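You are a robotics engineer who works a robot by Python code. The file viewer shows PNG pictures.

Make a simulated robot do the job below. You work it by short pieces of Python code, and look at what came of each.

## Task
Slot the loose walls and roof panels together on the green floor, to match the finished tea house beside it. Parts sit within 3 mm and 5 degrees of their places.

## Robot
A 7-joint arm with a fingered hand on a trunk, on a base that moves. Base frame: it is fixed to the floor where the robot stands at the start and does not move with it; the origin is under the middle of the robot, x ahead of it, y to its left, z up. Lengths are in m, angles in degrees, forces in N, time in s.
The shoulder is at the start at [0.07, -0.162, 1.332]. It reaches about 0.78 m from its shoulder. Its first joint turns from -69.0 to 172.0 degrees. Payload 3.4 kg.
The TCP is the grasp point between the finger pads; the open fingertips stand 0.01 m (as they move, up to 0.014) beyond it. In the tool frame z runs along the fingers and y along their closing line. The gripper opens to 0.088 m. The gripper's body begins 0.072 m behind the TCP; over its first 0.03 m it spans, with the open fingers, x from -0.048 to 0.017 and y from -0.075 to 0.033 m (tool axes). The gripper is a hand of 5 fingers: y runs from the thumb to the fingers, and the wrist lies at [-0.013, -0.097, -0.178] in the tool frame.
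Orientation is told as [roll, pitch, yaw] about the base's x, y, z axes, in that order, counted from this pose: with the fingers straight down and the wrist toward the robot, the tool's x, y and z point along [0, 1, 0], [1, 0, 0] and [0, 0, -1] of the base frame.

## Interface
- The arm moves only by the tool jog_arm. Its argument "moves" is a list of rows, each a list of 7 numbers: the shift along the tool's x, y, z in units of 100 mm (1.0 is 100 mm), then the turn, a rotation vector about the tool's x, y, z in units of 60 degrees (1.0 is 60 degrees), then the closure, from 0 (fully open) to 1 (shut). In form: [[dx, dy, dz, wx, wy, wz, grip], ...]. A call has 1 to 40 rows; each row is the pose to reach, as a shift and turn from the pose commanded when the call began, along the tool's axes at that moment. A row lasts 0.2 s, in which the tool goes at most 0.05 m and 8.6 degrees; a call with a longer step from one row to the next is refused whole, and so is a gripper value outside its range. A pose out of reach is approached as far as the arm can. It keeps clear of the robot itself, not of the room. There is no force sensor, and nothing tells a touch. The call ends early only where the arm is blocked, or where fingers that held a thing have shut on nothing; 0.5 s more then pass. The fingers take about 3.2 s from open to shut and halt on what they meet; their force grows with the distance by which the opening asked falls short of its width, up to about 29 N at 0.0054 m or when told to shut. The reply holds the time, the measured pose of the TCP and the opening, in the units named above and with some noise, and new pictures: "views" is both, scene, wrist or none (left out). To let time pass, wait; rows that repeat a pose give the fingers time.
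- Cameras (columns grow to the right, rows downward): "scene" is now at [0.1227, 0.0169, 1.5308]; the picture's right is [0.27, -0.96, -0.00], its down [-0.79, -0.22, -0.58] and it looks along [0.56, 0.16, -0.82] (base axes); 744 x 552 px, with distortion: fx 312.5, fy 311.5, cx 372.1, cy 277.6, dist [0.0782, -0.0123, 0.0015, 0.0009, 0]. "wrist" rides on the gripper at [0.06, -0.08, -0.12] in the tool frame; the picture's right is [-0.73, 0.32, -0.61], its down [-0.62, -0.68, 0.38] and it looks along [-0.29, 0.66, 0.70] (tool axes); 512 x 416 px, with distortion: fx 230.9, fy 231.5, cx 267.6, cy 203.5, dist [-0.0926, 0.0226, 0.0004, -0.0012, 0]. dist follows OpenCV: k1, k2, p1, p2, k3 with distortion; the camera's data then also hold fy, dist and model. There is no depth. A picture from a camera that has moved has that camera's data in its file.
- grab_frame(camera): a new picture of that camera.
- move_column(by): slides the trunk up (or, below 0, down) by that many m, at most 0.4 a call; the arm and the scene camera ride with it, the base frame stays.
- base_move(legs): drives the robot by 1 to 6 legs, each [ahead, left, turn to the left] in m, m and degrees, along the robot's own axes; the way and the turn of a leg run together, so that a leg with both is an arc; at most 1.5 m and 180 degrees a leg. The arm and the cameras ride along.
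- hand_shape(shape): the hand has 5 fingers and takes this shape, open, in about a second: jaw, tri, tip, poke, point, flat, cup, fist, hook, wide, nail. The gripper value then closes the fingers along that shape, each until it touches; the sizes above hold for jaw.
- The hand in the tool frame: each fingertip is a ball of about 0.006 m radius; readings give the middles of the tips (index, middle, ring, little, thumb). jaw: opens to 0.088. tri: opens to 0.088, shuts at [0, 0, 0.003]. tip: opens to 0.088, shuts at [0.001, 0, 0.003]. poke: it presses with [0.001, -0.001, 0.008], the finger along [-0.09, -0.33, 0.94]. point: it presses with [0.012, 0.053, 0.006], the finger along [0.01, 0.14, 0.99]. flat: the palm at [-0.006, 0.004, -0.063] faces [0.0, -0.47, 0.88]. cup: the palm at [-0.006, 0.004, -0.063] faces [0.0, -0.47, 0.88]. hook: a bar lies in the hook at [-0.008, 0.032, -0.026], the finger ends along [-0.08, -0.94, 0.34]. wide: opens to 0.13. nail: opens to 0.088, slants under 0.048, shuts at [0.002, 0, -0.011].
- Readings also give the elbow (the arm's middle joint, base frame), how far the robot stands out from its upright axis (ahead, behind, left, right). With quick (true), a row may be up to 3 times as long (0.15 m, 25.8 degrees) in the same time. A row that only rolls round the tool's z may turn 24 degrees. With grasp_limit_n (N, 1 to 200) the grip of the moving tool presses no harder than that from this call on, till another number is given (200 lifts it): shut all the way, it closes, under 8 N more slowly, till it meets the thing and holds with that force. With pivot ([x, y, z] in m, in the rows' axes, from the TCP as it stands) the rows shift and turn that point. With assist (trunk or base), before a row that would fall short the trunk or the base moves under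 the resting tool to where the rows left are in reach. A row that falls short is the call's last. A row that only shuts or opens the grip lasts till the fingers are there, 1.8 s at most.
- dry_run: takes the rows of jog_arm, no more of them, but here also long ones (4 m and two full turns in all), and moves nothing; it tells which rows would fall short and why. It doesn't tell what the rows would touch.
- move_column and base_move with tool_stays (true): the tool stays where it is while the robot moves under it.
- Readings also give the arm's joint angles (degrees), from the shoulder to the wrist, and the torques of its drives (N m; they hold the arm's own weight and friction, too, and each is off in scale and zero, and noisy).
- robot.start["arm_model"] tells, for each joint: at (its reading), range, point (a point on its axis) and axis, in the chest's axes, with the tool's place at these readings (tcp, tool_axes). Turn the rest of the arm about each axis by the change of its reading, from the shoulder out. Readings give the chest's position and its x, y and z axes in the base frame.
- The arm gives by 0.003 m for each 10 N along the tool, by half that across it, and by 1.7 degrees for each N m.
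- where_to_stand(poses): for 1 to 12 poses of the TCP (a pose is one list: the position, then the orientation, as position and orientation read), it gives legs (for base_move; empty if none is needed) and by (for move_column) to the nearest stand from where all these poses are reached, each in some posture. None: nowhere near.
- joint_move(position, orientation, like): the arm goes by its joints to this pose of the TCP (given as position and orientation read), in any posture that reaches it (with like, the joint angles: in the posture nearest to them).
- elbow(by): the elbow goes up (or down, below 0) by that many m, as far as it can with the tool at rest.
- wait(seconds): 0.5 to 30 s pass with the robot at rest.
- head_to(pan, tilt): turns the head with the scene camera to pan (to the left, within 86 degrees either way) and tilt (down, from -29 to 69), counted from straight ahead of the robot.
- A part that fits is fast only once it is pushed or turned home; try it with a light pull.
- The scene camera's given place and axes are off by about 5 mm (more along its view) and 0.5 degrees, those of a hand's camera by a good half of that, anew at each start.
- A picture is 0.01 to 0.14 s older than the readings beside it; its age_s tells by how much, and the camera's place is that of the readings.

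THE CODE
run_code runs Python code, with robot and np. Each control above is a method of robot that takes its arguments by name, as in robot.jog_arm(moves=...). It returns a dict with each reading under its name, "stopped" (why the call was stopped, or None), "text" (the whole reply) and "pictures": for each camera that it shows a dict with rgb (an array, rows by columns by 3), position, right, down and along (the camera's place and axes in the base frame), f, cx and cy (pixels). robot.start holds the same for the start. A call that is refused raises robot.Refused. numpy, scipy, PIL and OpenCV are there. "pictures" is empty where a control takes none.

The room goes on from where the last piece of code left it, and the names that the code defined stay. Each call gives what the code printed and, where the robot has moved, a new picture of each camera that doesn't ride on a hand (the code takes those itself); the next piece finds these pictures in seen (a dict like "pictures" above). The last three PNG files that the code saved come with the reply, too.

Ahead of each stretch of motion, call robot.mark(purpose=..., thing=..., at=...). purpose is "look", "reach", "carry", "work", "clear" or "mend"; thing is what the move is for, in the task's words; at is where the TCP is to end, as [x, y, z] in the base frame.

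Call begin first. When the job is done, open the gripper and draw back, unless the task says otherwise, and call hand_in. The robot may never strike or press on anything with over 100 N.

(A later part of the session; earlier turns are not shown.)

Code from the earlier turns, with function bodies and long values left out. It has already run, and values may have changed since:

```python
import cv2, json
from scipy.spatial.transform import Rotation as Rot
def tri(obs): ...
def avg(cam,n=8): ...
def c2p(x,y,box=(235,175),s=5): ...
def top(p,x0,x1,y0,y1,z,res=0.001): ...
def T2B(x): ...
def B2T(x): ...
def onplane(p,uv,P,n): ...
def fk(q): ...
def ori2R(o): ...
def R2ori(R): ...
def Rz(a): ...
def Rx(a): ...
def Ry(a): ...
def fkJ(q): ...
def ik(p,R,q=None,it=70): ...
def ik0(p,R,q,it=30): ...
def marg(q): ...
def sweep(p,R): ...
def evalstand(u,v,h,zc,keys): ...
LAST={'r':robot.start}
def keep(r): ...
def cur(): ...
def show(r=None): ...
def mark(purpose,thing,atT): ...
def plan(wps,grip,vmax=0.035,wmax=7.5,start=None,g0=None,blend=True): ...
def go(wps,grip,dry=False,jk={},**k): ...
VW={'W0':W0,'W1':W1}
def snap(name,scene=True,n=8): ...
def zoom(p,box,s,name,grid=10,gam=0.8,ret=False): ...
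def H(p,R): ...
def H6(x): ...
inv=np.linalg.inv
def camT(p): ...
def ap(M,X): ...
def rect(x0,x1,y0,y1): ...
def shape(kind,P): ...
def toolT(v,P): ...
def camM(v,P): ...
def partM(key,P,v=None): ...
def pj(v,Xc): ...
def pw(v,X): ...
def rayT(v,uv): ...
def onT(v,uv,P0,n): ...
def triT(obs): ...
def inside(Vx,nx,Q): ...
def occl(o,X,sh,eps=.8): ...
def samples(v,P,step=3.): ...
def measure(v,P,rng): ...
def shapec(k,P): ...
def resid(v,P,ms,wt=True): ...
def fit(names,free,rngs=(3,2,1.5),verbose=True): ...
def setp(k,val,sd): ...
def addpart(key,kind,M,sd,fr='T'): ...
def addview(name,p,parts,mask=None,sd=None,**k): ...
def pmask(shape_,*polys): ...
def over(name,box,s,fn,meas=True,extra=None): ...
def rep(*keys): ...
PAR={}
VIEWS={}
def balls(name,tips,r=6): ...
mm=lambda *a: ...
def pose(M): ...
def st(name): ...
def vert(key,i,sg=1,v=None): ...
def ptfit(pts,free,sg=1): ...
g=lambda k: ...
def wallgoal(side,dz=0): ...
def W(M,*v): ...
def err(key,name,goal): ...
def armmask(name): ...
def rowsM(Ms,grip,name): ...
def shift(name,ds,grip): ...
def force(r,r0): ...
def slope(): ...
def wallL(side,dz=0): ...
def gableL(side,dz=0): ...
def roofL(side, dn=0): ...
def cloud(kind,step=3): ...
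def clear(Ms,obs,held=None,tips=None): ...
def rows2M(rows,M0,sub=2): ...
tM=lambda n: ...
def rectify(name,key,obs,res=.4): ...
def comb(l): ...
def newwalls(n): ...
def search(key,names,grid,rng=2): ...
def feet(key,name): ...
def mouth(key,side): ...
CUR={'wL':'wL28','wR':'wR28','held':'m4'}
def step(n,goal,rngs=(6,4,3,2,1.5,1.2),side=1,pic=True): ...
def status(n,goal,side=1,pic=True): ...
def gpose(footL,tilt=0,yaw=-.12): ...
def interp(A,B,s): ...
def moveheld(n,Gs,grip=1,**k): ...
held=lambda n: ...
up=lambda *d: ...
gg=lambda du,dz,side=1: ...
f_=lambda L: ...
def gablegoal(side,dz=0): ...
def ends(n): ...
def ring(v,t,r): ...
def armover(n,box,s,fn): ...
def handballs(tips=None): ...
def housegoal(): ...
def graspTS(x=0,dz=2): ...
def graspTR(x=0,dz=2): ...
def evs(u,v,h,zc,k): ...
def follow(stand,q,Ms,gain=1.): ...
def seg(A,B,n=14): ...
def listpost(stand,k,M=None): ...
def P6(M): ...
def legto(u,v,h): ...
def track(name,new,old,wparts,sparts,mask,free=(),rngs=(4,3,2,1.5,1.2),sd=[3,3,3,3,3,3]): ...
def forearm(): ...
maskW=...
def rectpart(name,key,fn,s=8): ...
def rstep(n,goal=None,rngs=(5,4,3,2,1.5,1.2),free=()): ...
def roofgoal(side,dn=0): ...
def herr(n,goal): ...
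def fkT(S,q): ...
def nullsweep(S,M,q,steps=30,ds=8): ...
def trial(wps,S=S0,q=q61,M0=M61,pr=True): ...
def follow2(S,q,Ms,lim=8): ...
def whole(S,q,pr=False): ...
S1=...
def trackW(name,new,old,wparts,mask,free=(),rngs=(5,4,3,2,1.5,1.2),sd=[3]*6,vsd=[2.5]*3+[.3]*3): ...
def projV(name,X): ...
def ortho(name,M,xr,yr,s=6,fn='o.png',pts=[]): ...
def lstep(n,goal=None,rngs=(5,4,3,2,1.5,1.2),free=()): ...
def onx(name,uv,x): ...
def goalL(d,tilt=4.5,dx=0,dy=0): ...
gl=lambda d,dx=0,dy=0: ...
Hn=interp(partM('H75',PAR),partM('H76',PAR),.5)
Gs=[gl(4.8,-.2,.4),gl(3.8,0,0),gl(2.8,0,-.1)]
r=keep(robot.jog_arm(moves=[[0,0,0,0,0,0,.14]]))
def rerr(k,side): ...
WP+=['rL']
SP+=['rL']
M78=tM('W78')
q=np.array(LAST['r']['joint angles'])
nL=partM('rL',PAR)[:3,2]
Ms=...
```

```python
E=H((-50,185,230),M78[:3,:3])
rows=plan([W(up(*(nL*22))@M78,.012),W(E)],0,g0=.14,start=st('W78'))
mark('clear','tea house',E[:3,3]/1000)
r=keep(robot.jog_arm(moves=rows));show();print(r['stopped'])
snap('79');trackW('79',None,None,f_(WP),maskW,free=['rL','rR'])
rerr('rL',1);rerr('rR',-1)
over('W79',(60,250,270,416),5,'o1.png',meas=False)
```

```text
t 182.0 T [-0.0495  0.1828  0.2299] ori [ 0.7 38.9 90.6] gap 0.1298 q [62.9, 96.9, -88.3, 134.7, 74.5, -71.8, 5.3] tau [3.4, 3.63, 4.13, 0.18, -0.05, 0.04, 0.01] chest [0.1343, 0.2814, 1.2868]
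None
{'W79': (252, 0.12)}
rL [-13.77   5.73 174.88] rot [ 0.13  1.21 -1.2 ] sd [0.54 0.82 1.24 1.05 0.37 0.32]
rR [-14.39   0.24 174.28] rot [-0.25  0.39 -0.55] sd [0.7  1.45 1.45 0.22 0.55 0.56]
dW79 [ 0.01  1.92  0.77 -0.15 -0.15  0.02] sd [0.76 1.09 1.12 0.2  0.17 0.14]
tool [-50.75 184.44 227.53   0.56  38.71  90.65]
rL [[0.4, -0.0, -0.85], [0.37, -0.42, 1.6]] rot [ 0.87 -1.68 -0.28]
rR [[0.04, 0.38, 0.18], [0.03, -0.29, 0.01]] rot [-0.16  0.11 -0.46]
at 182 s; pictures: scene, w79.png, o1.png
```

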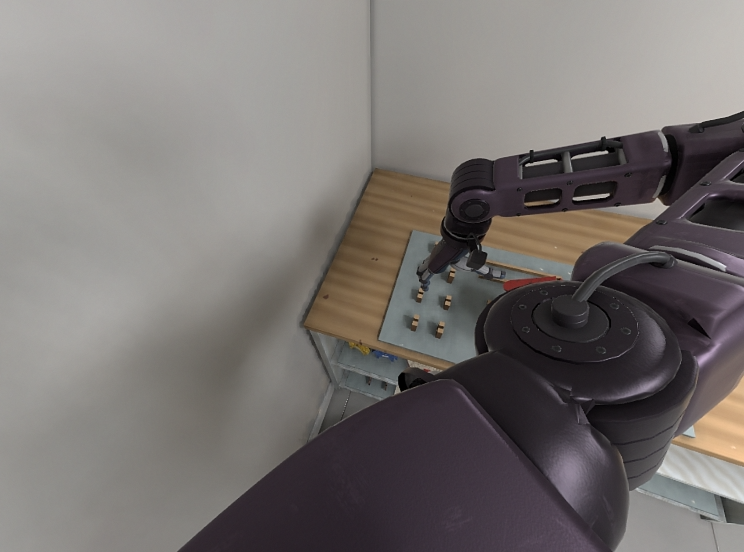

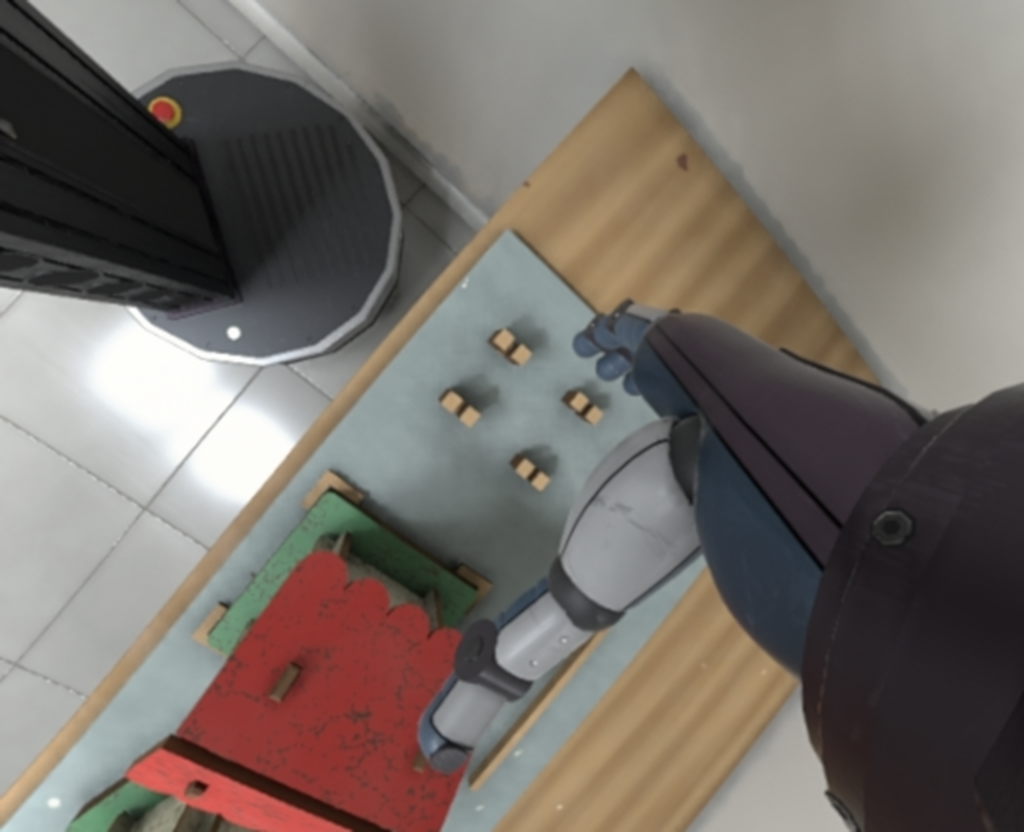

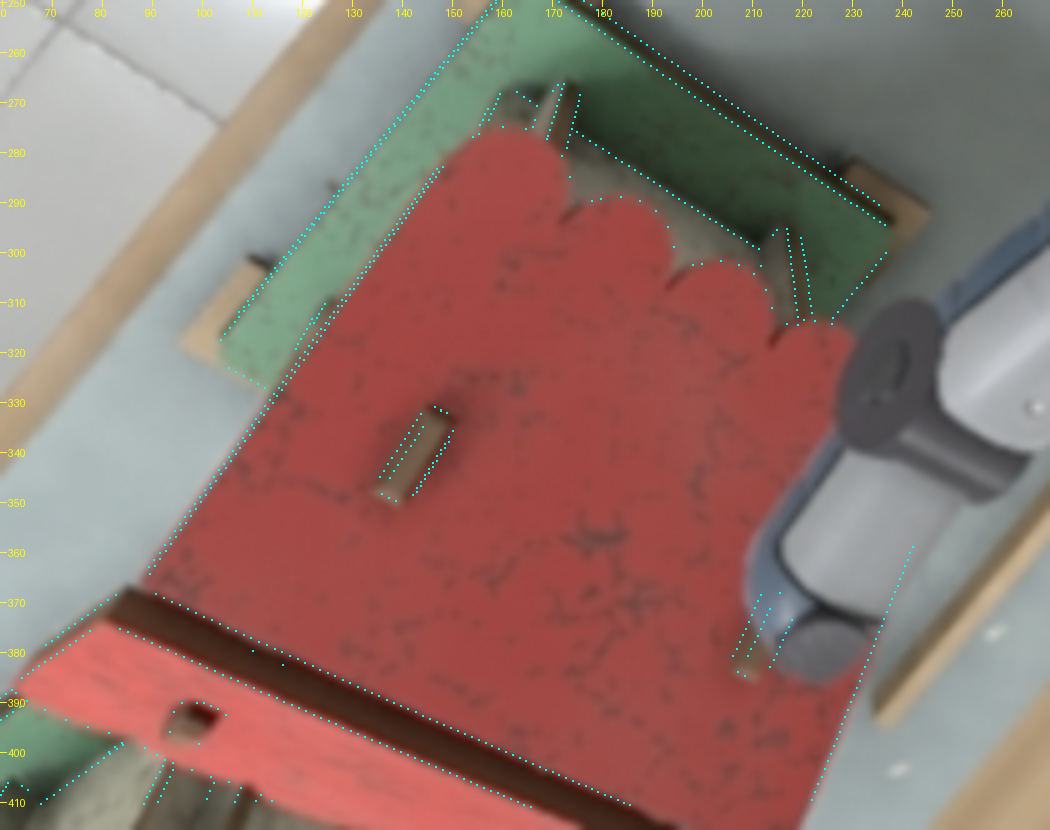

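```python
mk=maskW.copy();m_=np.ones(mk.shape,np.uint8);cv2.fillPoly(m_,[np.array([[205,355],[225,315],[250,295],[290,320],[245,375],[235,390],[215,390],[205,375]])],0);mk&=m_.astype(bool)
addview('W79',VW['W79'],f_(WP),mk,sd=[2.5]*3+[.3]*3)
fit(['W78','W79'],['dW78','dW79','rL','rR'],rngs=(3,2,1.5,1.2))
rerr('rL',1);rerr('rR',-1)
fit(['W79'],['dW79','rL'],rngs=(2,1.5,1.2));rerr('rL',1)
fit(['W78','W79'],['dW78','dW79','rL','rR']+f_(['wL','wR','gB','gF']),rngs=(2,1.5,1.2))
for k,G in (('wL',wallgoal(1)),('wR',wallgoal(-1)),('gB',gablegoal(1)),('gF',gablegoal(-1))):
    M=partM(CUR[k],PAR);print(k,(M[:3,3]-G[:3,3]).round(2),np.degrees(Rot.from_matrix(G[:3,:3].T@M[:3,:3]).magnitude()).round(2))
for f,ks in (('F',['rL','rR']),('mF',['mra','mrb'])):
    for k in ks:
        D=inv(partM(f,PAR))@partM(k,PAR);print(k,'centre in floor',ap(D,[0,-48,0]).round(1),'normal',D[:3,2].round(3))
```

```text
{'W78': (519, 0.13), 'W79': (243, 0.14)}
rL [[0.05, 0.59, -0.05], [0.05, 0.47, 0.63]] rot [-0.3  -0.47 -0.08]
rR [[0.0, 0.11, 0.84], [-0.0, -0.7, 0.63]] rot [-0.05  0.14 -0.55]
{'W79': (248, 0.12)}
rL [[0.4, 0.52, 0.37], [0.37, 0.15, 2.72]] rot [ 0.56 -1.61 -0.25]
{'W78': (526, 0.11), 'W79': (246, 0.11)}
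wL [ 0.23 -0.17  0.05] 0.12
wR [0.11 0.03 0.  ] 0.07
gB [ 0.08 -0.17  0.1 ] 0.36
gF [ 0.18 -0.06  0.06] 0.28
rL centre in floor [  0.8  41.3 137.2] normal [0.001 0.57  0.821]
rR centre in floor [  0.  -42.5 137. ] normal [ 0.004 -0.574  0.819]
mra centre in floor [ -0.   40.8 137.5] normal [0.004 0.568 0.823]
mrb centre in floor [  0.  -42.4 136.9] normal [ 0.001 -0.578  0.816]
at 182 s; pictures: none, as the robot has not moved
```

```python
fit(['W78'],['dW78','rL'],rngs=(3,2,1.5,1.2));rerr('rL',1)
fit(['W79'],['dW79'],rngs=(2,1.5,1.2))
over('W79',(80,265,250,416),6,'o1.png',meas=False)
over('W79',(120,318,165,362),22,'o2.png',meas=False)
ortho('W79',roofgoal(1)@up(g('Rt')/2),(-80,80),(-105,15),6,'o3.png',[(x,-g('Rw')+14,14) for x in(-56,-28,0,28,56)]+[(s*70,0,1) for s in(-1,1)]+[(s*41.9+a*3.3,-35.1+b*7.8,.5) for s in(-1,1) for a in(-1,1) for b in(-1,1)])
```

```text
{'W78': (508, 0.1)}
rL [[-1.02, -1.26, -0.07], [-1.03, -0.44, -0.55]] rot [-0.42  0.33  0.56]
{'W79': (246, 0.19)}
at 182 s; pictures: o1.png, o2.png, o3.png
```

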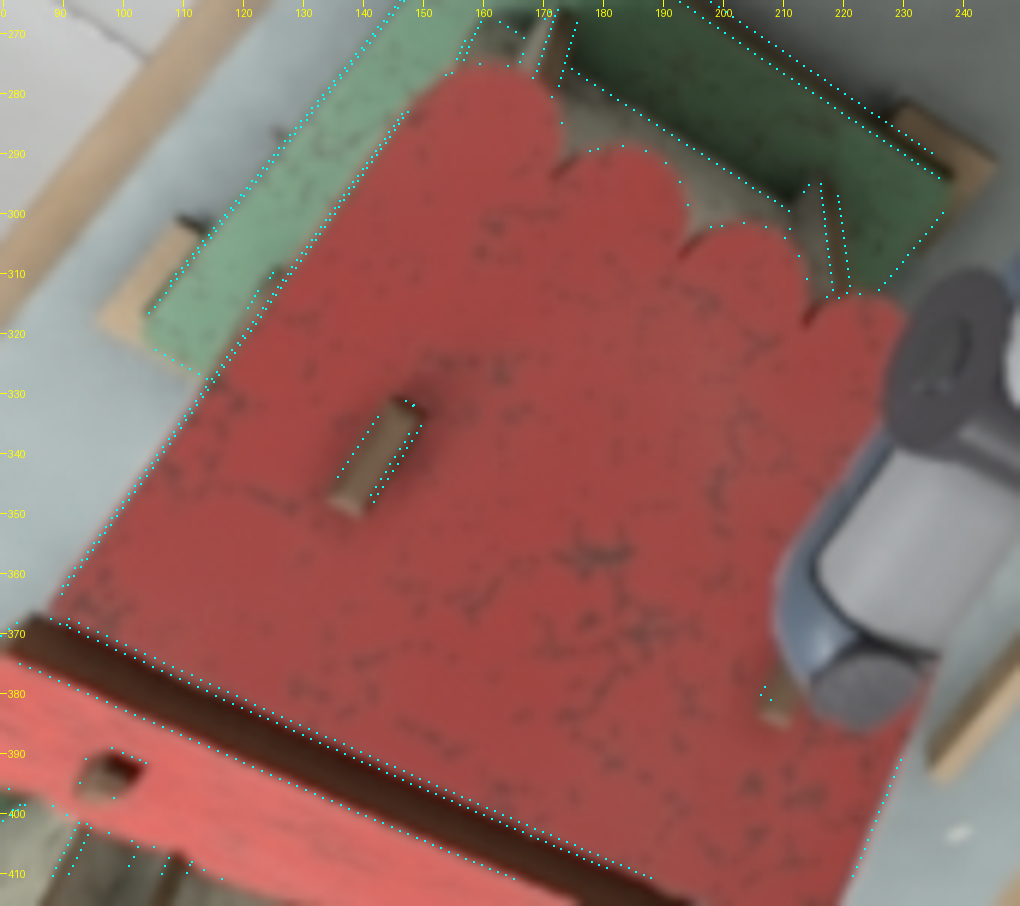

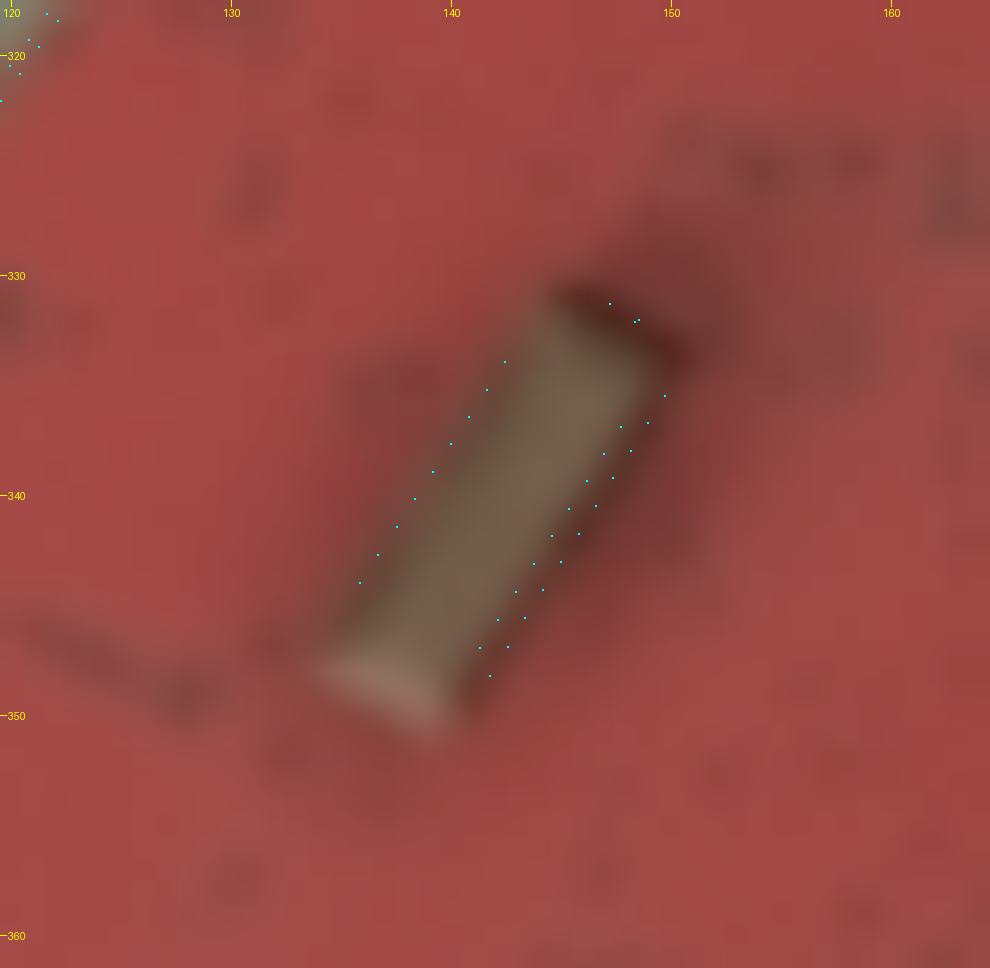

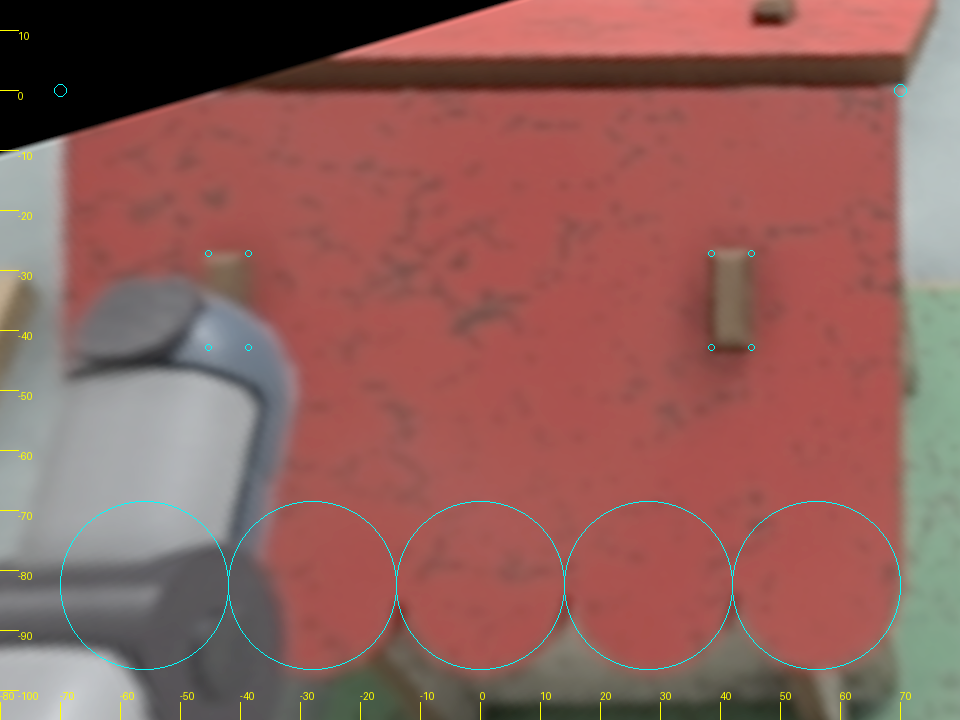

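Request:
hand_in()

```text
Handed in.
```

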